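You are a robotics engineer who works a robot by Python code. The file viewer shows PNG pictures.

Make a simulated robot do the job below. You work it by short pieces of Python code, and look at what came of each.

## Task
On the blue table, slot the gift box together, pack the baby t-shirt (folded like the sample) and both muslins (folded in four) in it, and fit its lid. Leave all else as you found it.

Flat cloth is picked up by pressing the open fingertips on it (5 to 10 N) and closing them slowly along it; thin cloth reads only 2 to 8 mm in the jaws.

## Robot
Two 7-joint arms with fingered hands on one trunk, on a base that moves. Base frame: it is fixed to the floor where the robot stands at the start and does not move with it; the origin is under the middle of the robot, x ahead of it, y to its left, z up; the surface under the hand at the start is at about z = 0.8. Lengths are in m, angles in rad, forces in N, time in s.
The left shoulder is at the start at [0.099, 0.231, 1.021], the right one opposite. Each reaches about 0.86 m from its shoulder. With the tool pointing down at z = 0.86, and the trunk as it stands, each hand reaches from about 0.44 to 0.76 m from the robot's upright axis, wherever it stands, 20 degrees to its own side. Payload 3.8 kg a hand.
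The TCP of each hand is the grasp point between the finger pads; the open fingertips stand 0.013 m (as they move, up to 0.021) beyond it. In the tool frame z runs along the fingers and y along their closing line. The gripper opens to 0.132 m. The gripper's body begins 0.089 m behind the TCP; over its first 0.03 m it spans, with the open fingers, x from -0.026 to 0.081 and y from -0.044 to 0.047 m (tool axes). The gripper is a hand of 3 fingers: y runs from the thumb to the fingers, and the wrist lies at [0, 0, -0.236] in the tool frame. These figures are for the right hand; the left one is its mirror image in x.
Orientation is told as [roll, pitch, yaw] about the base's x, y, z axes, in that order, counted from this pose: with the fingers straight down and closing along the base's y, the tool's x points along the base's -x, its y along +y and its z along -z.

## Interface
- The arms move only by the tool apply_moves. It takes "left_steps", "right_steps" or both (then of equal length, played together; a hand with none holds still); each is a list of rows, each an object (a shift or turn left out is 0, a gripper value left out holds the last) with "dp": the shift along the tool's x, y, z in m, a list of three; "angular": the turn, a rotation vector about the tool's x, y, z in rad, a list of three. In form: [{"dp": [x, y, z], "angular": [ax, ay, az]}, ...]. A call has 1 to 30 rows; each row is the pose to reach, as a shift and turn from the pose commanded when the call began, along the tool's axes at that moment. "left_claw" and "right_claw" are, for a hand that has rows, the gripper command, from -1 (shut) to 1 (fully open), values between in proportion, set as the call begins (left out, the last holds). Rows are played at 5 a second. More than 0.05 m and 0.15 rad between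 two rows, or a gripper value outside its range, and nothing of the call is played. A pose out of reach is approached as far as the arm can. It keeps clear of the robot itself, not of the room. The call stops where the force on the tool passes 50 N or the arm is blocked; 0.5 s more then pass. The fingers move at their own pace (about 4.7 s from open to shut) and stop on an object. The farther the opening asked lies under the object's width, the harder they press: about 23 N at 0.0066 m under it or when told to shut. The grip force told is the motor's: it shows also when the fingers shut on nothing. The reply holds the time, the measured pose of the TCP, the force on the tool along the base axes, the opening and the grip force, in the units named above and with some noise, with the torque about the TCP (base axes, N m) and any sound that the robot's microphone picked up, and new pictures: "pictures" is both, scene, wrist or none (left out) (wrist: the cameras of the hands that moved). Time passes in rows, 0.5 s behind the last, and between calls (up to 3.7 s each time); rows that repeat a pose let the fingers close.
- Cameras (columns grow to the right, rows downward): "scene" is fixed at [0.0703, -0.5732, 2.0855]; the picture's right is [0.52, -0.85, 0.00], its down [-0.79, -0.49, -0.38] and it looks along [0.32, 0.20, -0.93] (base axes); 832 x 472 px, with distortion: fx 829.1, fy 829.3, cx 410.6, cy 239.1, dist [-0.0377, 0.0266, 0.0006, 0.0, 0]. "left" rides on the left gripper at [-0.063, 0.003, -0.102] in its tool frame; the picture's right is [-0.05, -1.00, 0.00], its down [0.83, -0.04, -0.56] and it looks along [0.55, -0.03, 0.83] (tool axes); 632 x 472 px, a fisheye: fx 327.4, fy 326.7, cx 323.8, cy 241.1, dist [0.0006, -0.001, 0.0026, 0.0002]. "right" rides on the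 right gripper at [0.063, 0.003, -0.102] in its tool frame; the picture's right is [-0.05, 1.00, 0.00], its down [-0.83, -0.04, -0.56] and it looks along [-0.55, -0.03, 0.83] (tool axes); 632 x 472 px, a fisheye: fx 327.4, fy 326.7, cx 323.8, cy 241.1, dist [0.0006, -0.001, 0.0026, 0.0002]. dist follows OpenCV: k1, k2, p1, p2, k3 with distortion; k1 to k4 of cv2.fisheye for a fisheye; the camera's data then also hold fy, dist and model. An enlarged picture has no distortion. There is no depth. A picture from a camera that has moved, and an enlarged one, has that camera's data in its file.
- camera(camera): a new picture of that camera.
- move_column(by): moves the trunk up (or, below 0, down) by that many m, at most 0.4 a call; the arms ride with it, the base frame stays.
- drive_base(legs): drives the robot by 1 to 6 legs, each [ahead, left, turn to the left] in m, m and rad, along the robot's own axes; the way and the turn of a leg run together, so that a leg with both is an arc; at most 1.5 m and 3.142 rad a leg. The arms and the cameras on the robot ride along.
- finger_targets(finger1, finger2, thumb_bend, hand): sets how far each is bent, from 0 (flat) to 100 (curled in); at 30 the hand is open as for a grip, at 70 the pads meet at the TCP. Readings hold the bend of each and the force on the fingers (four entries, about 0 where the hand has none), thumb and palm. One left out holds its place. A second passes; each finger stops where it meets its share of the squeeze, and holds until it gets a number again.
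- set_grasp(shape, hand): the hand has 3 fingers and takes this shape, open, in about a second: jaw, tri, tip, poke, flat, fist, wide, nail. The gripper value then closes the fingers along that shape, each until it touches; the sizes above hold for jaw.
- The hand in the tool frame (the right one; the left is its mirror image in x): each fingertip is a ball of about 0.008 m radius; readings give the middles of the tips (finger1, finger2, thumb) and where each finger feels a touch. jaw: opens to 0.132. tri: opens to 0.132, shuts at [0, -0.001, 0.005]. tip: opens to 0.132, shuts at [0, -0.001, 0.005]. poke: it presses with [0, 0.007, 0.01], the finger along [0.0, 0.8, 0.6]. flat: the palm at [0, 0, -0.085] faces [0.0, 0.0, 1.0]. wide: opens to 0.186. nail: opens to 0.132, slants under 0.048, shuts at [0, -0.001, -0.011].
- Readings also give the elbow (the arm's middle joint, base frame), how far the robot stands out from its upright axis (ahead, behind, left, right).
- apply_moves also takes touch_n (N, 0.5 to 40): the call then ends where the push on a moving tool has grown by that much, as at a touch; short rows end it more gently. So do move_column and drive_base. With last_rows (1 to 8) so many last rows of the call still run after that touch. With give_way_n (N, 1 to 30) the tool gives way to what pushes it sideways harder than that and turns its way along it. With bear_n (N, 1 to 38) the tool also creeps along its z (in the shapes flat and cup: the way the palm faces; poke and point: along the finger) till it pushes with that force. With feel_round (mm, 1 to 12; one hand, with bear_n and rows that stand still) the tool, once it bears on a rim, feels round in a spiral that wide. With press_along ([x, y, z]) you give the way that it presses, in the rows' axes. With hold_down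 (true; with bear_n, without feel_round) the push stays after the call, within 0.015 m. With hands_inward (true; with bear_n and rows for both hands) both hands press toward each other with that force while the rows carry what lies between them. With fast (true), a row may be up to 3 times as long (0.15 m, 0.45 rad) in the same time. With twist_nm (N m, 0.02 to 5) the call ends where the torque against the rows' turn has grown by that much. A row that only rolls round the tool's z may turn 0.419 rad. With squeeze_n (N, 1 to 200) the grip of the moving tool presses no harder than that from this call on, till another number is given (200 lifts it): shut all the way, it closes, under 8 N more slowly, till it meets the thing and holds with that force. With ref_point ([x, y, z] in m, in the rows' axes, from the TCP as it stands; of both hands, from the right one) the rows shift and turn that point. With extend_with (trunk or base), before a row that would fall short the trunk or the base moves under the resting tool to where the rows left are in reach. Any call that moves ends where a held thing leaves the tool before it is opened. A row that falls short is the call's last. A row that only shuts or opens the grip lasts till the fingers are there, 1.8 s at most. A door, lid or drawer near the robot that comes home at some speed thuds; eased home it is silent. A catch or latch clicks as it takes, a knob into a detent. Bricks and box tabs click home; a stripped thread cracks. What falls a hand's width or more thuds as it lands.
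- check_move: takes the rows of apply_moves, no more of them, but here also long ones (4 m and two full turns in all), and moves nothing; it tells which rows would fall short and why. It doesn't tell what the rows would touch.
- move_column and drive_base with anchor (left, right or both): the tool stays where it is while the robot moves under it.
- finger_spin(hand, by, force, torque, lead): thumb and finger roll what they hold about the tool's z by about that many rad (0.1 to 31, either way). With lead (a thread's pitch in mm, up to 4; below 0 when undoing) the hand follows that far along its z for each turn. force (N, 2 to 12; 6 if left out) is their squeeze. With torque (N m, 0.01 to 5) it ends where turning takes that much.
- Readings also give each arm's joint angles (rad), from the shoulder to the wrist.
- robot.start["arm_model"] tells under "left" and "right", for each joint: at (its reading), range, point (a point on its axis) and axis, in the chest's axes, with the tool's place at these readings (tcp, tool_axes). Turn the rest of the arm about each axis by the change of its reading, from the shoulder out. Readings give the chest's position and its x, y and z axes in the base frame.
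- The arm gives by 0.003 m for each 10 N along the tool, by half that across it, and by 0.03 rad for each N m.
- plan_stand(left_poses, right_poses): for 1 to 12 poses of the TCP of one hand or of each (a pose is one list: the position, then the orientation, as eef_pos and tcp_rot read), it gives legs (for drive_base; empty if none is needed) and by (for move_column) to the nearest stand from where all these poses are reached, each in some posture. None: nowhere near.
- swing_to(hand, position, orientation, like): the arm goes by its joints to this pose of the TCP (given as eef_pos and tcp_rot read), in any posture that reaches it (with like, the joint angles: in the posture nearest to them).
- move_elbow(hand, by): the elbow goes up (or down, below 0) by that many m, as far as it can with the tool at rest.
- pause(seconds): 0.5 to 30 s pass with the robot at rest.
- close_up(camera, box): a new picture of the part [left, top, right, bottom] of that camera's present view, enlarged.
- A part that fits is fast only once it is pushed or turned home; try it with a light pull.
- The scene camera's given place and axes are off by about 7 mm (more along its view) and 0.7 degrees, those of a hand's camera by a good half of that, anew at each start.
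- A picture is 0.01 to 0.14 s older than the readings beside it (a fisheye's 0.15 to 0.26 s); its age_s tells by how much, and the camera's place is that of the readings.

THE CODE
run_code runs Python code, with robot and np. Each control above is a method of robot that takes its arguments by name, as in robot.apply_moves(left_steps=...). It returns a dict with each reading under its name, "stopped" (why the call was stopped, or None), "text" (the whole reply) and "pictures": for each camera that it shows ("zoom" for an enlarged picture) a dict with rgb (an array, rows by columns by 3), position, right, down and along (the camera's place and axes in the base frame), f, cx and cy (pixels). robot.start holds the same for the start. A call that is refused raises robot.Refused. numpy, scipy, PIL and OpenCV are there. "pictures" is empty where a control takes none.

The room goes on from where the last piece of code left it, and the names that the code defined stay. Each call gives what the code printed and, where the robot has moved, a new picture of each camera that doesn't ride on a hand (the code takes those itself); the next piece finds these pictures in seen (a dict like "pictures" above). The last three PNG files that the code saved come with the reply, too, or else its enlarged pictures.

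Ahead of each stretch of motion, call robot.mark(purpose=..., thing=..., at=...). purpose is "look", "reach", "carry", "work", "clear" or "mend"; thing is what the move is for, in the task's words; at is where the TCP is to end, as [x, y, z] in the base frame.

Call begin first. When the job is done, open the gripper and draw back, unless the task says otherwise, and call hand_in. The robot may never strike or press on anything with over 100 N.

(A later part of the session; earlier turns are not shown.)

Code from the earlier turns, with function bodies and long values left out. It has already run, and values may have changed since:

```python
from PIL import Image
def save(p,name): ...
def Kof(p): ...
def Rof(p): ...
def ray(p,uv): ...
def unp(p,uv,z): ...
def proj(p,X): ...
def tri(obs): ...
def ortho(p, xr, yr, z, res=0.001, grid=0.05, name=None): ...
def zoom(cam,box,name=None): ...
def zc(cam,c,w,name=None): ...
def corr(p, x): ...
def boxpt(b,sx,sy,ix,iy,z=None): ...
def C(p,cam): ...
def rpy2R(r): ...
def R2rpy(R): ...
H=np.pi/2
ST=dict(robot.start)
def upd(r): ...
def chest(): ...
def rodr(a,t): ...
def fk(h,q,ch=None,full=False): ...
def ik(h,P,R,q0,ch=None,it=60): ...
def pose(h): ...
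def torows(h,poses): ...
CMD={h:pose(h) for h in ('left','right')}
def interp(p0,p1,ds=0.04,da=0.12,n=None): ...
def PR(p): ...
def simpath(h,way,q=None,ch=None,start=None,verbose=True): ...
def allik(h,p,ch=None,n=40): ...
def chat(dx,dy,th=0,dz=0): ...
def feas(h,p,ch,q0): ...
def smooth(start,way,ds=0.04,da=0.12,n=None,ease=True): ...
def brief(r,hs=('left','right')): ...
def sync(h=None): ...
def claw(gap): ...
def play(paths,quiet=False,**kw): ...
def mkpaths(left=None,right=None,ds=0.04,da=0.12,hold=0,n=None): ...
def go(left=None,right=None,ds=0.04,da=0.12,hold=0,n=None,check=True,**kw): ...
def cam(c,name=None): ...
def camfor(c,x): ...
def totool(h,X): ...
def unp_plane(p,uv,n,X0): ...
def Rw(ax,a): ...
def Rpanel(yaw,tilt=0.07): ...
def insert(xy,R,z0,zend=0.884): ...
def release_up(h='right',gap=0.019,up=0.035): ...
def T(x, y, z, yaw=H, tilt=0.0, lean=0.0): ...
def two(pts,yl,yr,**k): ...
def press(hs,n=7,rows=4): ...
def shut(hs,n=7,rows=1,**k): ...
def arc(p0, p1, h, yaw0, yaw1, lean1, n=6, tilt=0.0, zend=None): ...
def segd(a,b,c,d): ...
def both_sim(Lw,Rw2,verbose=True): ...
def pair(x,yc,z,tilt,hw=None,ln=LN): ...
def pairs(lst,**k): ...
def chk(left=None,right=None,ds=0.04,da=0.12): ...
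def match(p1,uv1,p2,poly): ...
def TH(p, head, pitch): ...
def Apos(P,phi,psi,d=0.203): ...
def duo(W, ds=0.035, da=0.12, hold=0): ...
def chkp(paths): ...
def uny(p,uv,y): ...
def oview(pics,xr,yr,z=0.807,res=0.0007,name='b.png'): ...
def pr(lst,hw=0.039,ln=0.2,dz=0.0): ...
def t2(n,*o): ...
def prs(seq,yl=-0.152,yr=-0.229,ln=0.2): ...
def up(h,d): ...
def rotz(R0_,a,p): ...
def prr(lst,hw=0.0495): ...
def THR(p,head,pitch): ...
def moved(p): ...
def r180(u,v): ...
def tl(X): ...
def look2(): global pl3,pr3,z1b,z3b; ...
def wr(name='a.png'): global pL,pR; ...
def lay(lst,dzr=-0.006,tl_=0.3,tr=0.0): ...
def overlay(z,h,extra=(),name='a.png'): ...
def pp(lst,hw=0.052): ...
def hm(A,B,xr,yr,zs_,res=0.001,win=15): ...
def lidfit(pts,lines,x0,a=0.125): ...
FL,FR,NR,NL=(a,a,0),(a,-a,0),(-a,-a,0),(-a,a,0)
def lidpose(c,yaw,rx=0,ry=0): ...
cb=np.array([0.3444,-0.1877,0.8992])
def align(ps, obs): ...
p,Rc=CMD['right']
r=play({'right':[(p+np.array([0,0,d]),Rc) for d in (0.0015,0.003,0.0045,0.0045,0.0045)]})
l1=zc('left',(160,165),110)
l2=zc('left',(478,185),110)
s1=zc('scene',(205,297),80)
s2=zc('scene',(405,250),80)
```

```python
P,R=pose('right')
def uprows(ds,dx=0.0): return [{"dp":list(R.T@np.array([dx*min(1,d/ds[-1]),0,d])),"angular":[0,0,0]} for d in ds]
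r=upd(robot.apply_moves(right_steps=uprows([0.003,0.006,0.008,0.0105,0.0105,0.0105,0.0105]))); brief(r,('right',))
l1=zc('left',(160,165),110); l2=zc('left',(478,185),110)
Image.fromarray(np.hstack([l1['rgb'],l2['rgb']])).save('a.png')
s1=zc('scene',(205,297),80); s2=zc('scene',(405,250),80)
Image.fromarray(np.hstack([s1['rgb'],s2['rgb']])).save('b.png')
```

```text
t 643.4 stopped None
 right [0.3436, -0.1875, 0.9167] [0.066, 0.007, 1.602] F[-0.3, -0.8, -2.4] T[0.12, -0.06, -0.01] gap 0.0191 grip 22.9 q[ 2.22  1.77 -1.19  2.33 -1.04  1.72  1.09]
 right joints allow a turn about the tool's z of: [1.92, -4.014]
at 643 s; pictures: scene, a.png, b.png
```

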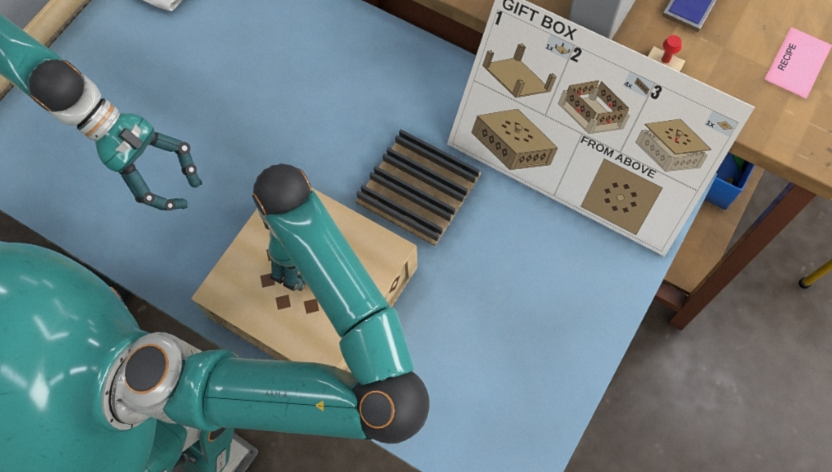

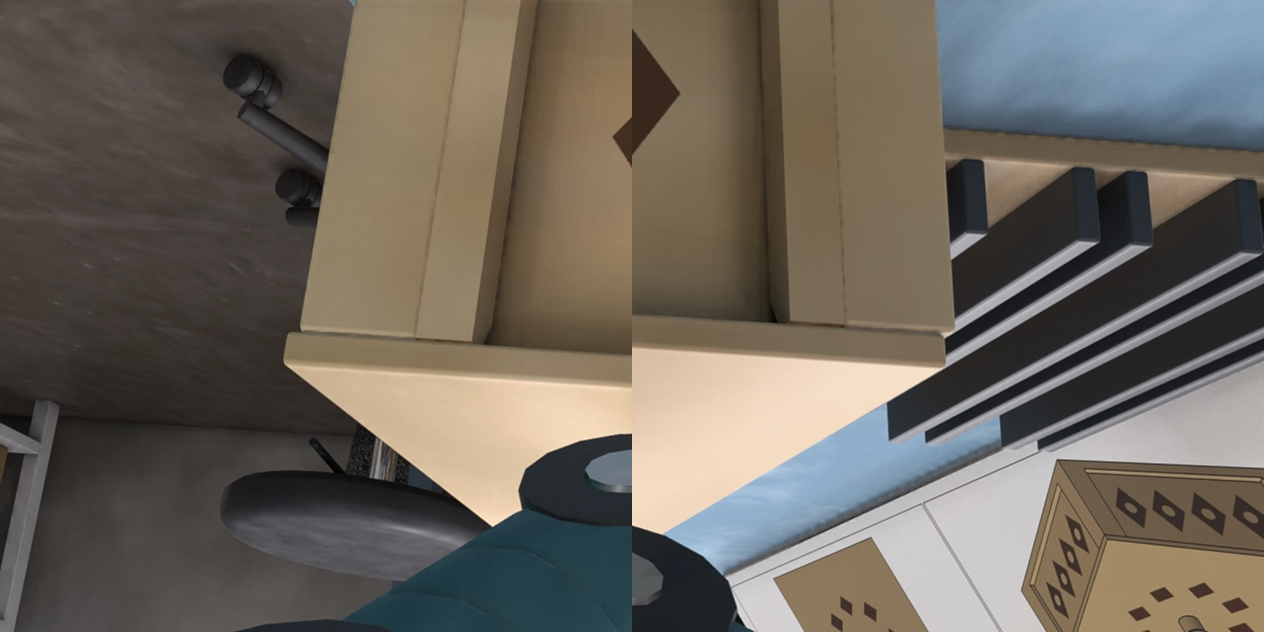

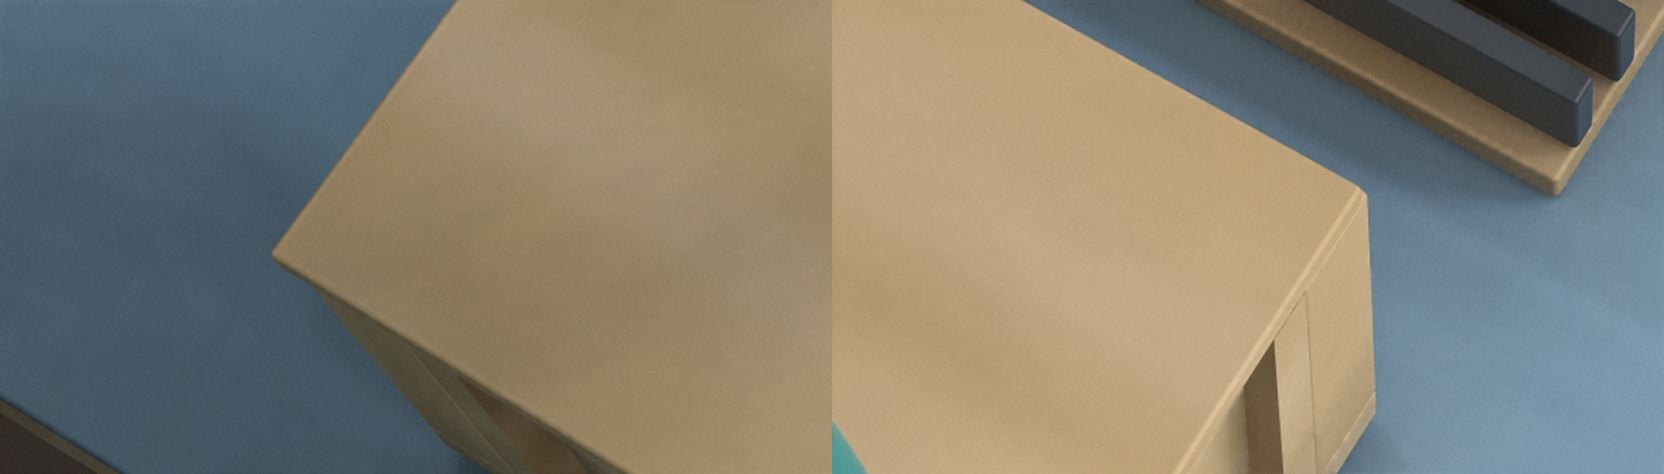

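```python
robot.mark(purpose="work",thing="lid",at=[0.3455,-0.188,0.915])
P,R=pose('right')
rows=[{"dp":list(R.T@np.array(d)),"angular":[0,0,0]} for d in [(0.002,-0.0006,0.0003),(0.002,-0.0006,-0.001),(0.002,-0.0006,-0.003),(0.002,-0.0006,-0.005),(0.002,-0.0006,-0.005),(0.002,-0.0006,-0.002)]]
r=upd(robot.apply_moves(right_steps=rows)); brief(r,('right',))
l1=zc('left',(160,165),110); l2=zc('left',(478,185),110)
Image.fromarray(np.hstack([l1['rgb'],l2['rgb']])).save('a.png')
s1=zc('scene',(205,297),80); s2=zc('scene',(405,250),80)
Image.fromarray(np.hstack([s1['rgb'],s2['rgb']])).save('b.png')
```

```text
t 644.8 stopped None
 right [0.3461, -0.1874, 0.9162] [0.066, 0.005, 1.602] F[-0.5, -0.9, 3.0] T[0.15, -0.07, -0.02] gap 0.0191 grip 23.5 q[ 2.21  1.77 -1.19  2.32 -1.04  1.72  1.08]
 right joints allow a turn about the tool's z of: [1.92, -4.014]
at 645 s; pictures: scene, a.png, b.png
```

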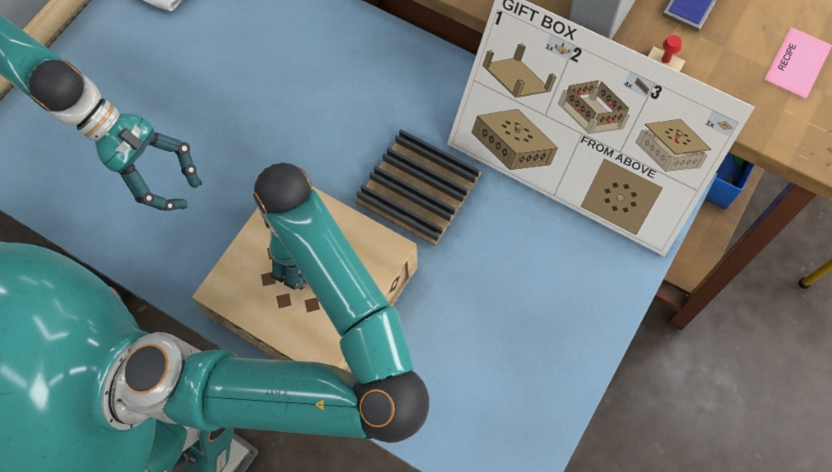

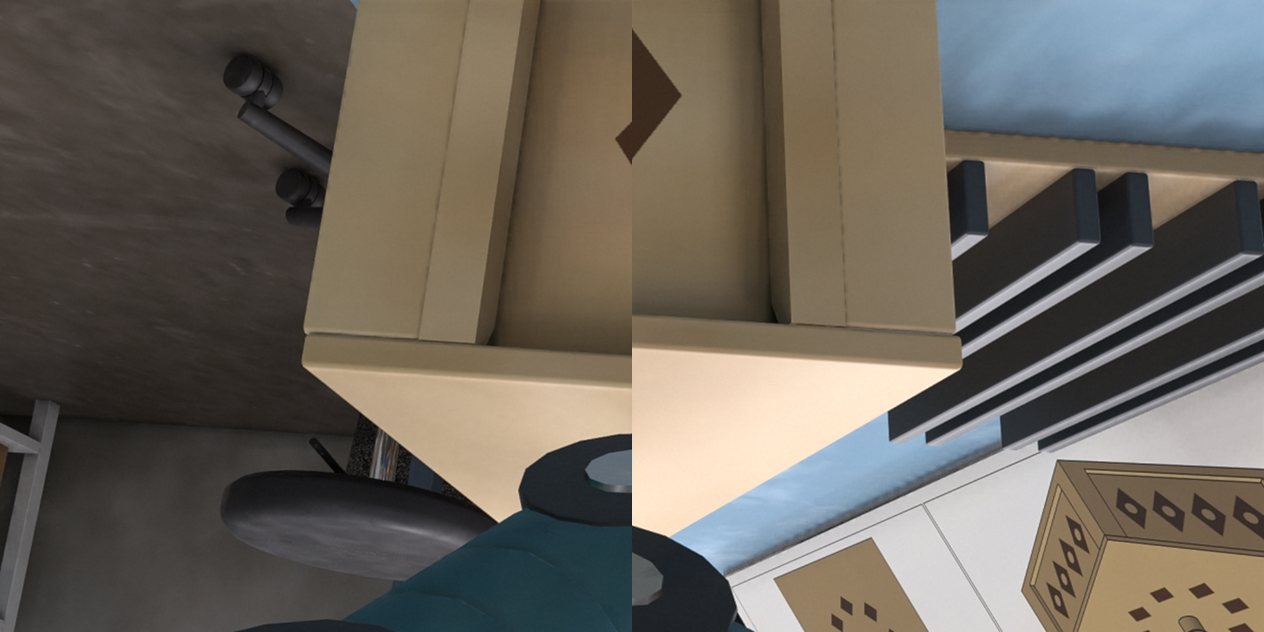

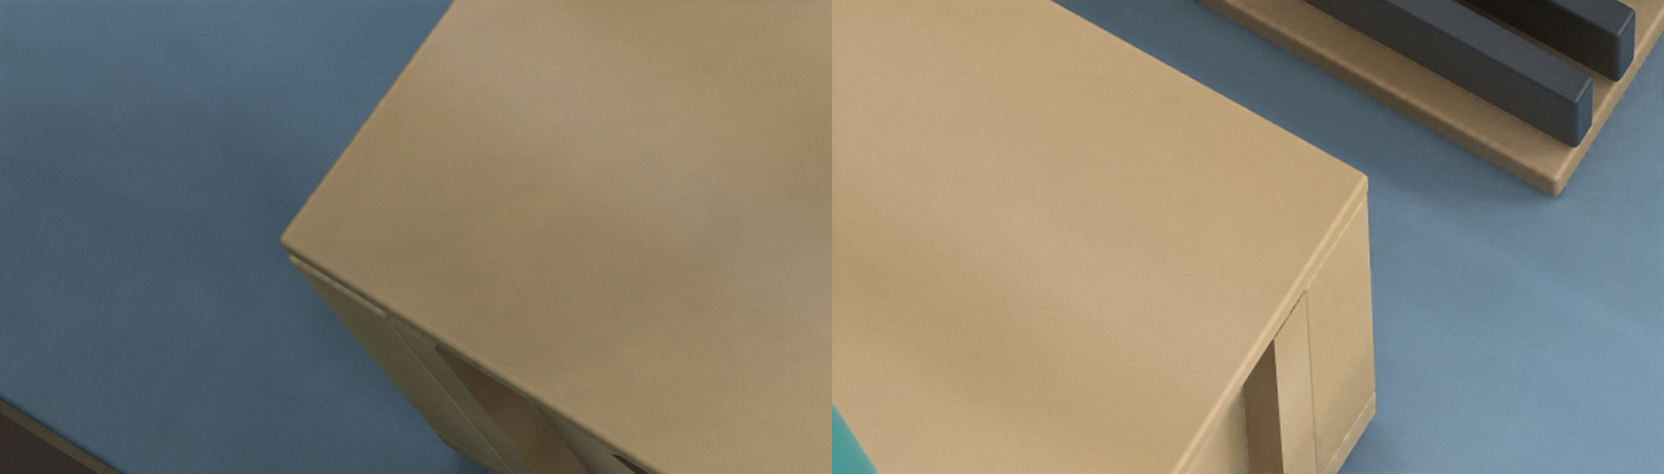

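```python
robot.mark(purpose="clear",thing="lid",at=[0.37,-0.50,1.03])
sync()
p,Rc=CMD['right']
r=play({'right':[(p+np.array([0,0,0.0015]),Rc)]*6},right_claw=claw(0.055))
pl_,Rl_=CMD['left']
Rw_=[(p+np.array([0,0,0.045]),Rc),T(0.355,-0.27,1.02,H,0,0.03),T(0.37,-0.50,1.03,H-0.15,0,0.05)]
Lw=[(pl_+np.array([0,0.015,0.005]),Rl_),T(0.355,0.10,0.99,H,0,-0.55),T(0.37,0.20,1.02,H,0,-0.25)]
paths=duo({'left':Lw,'right':Rw_},ds=0.03,hold=1); print(chkp(paths)); r=play(paths,left_claw=1,right_claw=1)
zs=zc('scene',(305,283),330,'a.png')
cs=[zc('scene',c,70) for c in [(287,183),(408,248),(333,380),(205,297)]]
Image.fromarray(np.vstack([np.hstack([cs[0]['rgb'],cs[1]['rgb']]),np.hstack([cs[3]['rgb'],cs[2]['rgb']])])).save('b.png'); wr('c.png')
```

```text
t 646.5 stopped None
 right [0.3455, -0.1873, 0.9179] [0.056, 0.005, 1.602] F[-1.4, -1.1, 7.5] T[0.16, -0.41, -0.02] gap 0.0657 grip 0.0 q[ 2.22  1.77 -1.18  2.33 -1.04  1.72  1.09]
 right joints allow a turn about the tool's z of: [1.92, -4.014]
14
t 650.1 stopped None
 left [0.3697, 0.2005, 1.0202] [0.0, 0.257, 1.569] F[0.0, -0.4, -0.4] T[0.04, 0.0, 0.01] gap 0.1317 grip 0.1 q[ 2.37  1.34 -1.    2.08 -0.92  1.65  1.44]
 right [0.3688, -0.5003, 1.0285] [0.005, -0.051, 1.423] F[-0.3, -0.7, 0.2] T[0.1, -0.06, -0.01] gap 0.1303 grip 0.1 q[ 1.54  2.11 -0.65  1.33 -1.2   2.01  0.03]
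 left joints allow a turn about the tool's z of: [4.538, -1.745]
 right joints allow a turn about the tool's z of: [3.316, -2.967]
at 650 s; pictures: scene, a.png, b.png, c.png
```

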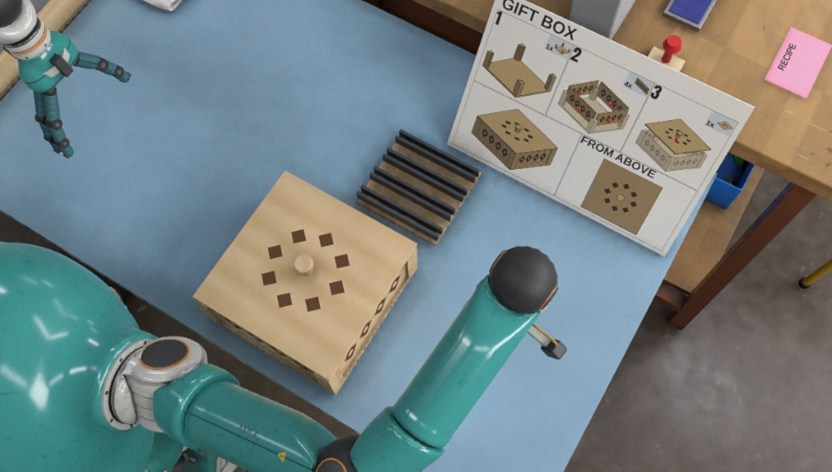

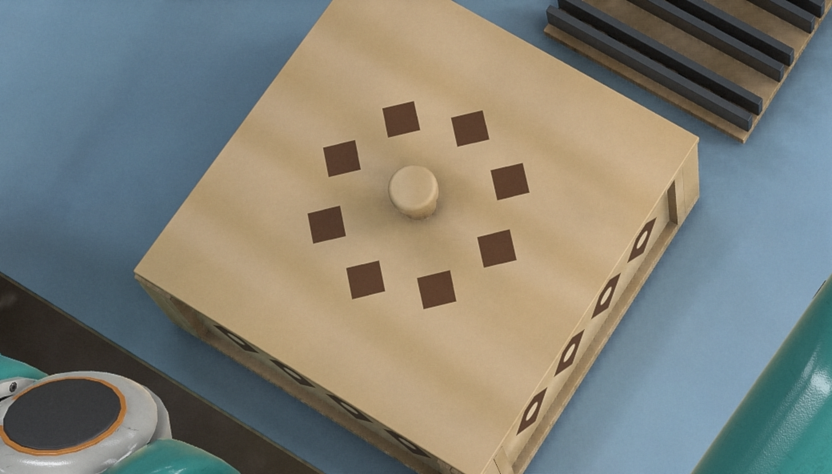

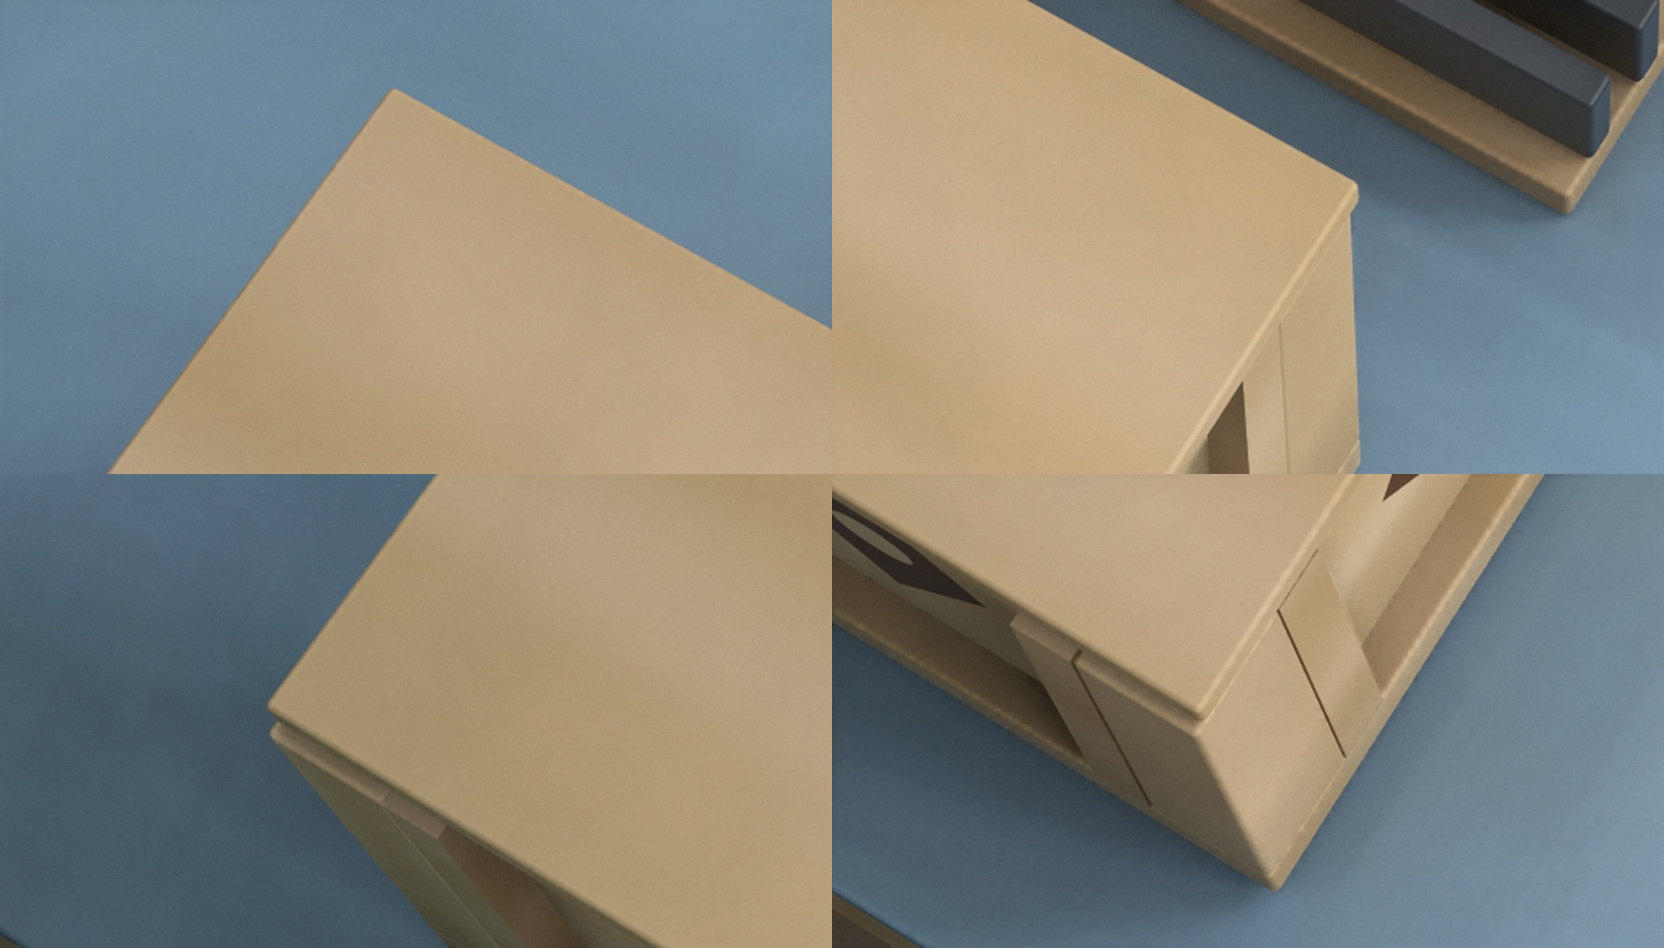

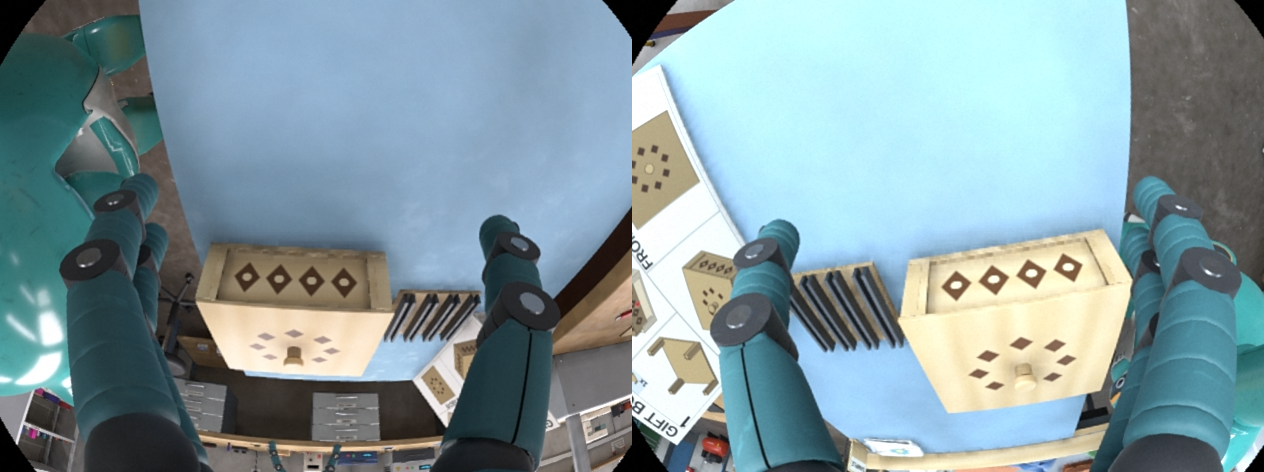

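```python
l1=zc('left',(295,305),230); r1=zc('right',(385,310),260)
Image.fromarray(np.hstack([np.rot90(l1['rgb'],2),np.rot90(r1['rgb'],2)])).save('a.png')
s0=robot.start['pictures']['scene']['rgb']; s1=cam('scene')['rgb']
Image.fromarray(np.vstack([s0,s1])).save('b.png')
cc=[C(c_,'scene') for c_ in cs]
x,mx,rms=lidfit([(cc[0],(394,88),FL,1),(cc[1],(527,184),FR,1),(cc[2],(368,239),NR,1),(cc[3],(267,231),NL,1)],[],np.array([0.344,-0.188,0.905,0,0,0])); print(np.round(x,4),np.round(x[:3]-cb,4))
```

```text
[ 0.3464 -0.1878  0.9051 -0.0012  0.0024 -0.0074] [ 0.002  -0.0001  0.0059]
at 650 s; pictures: a.png, b.png
```

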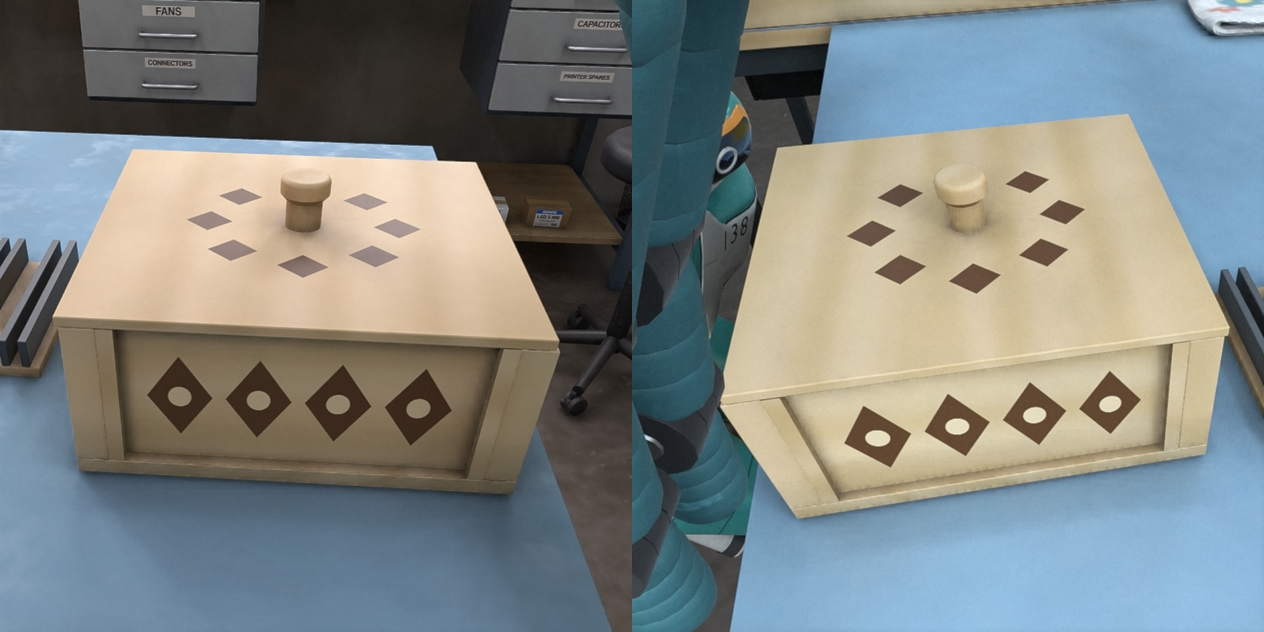

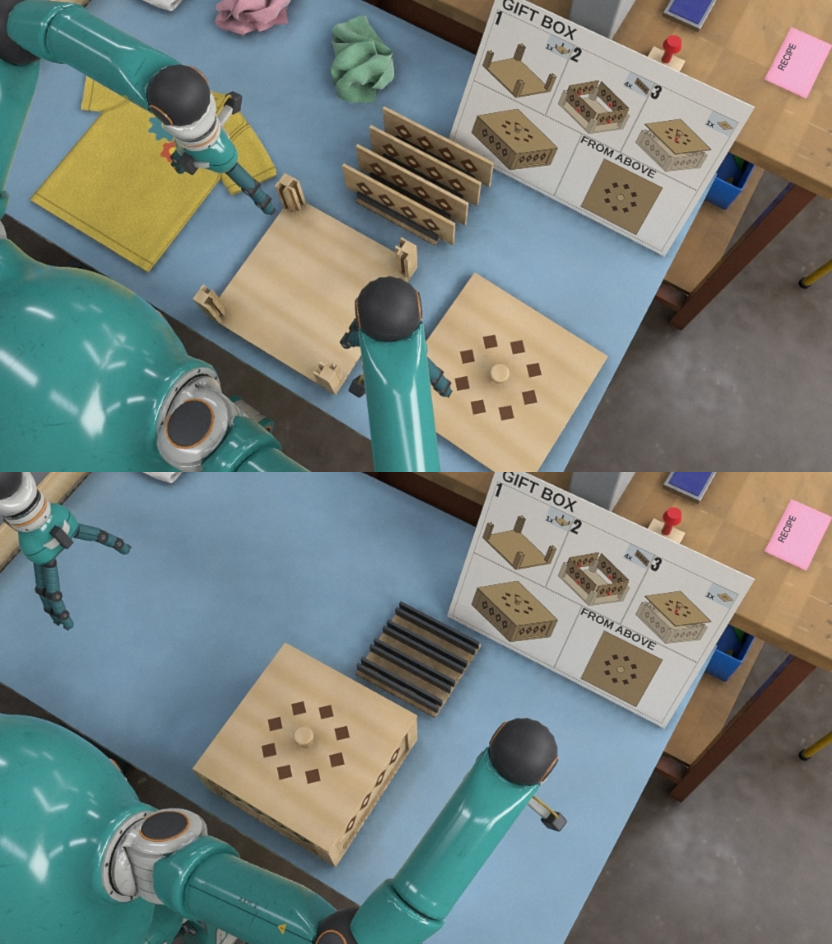

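Request:
hand_in()

```text
Handed in.
```

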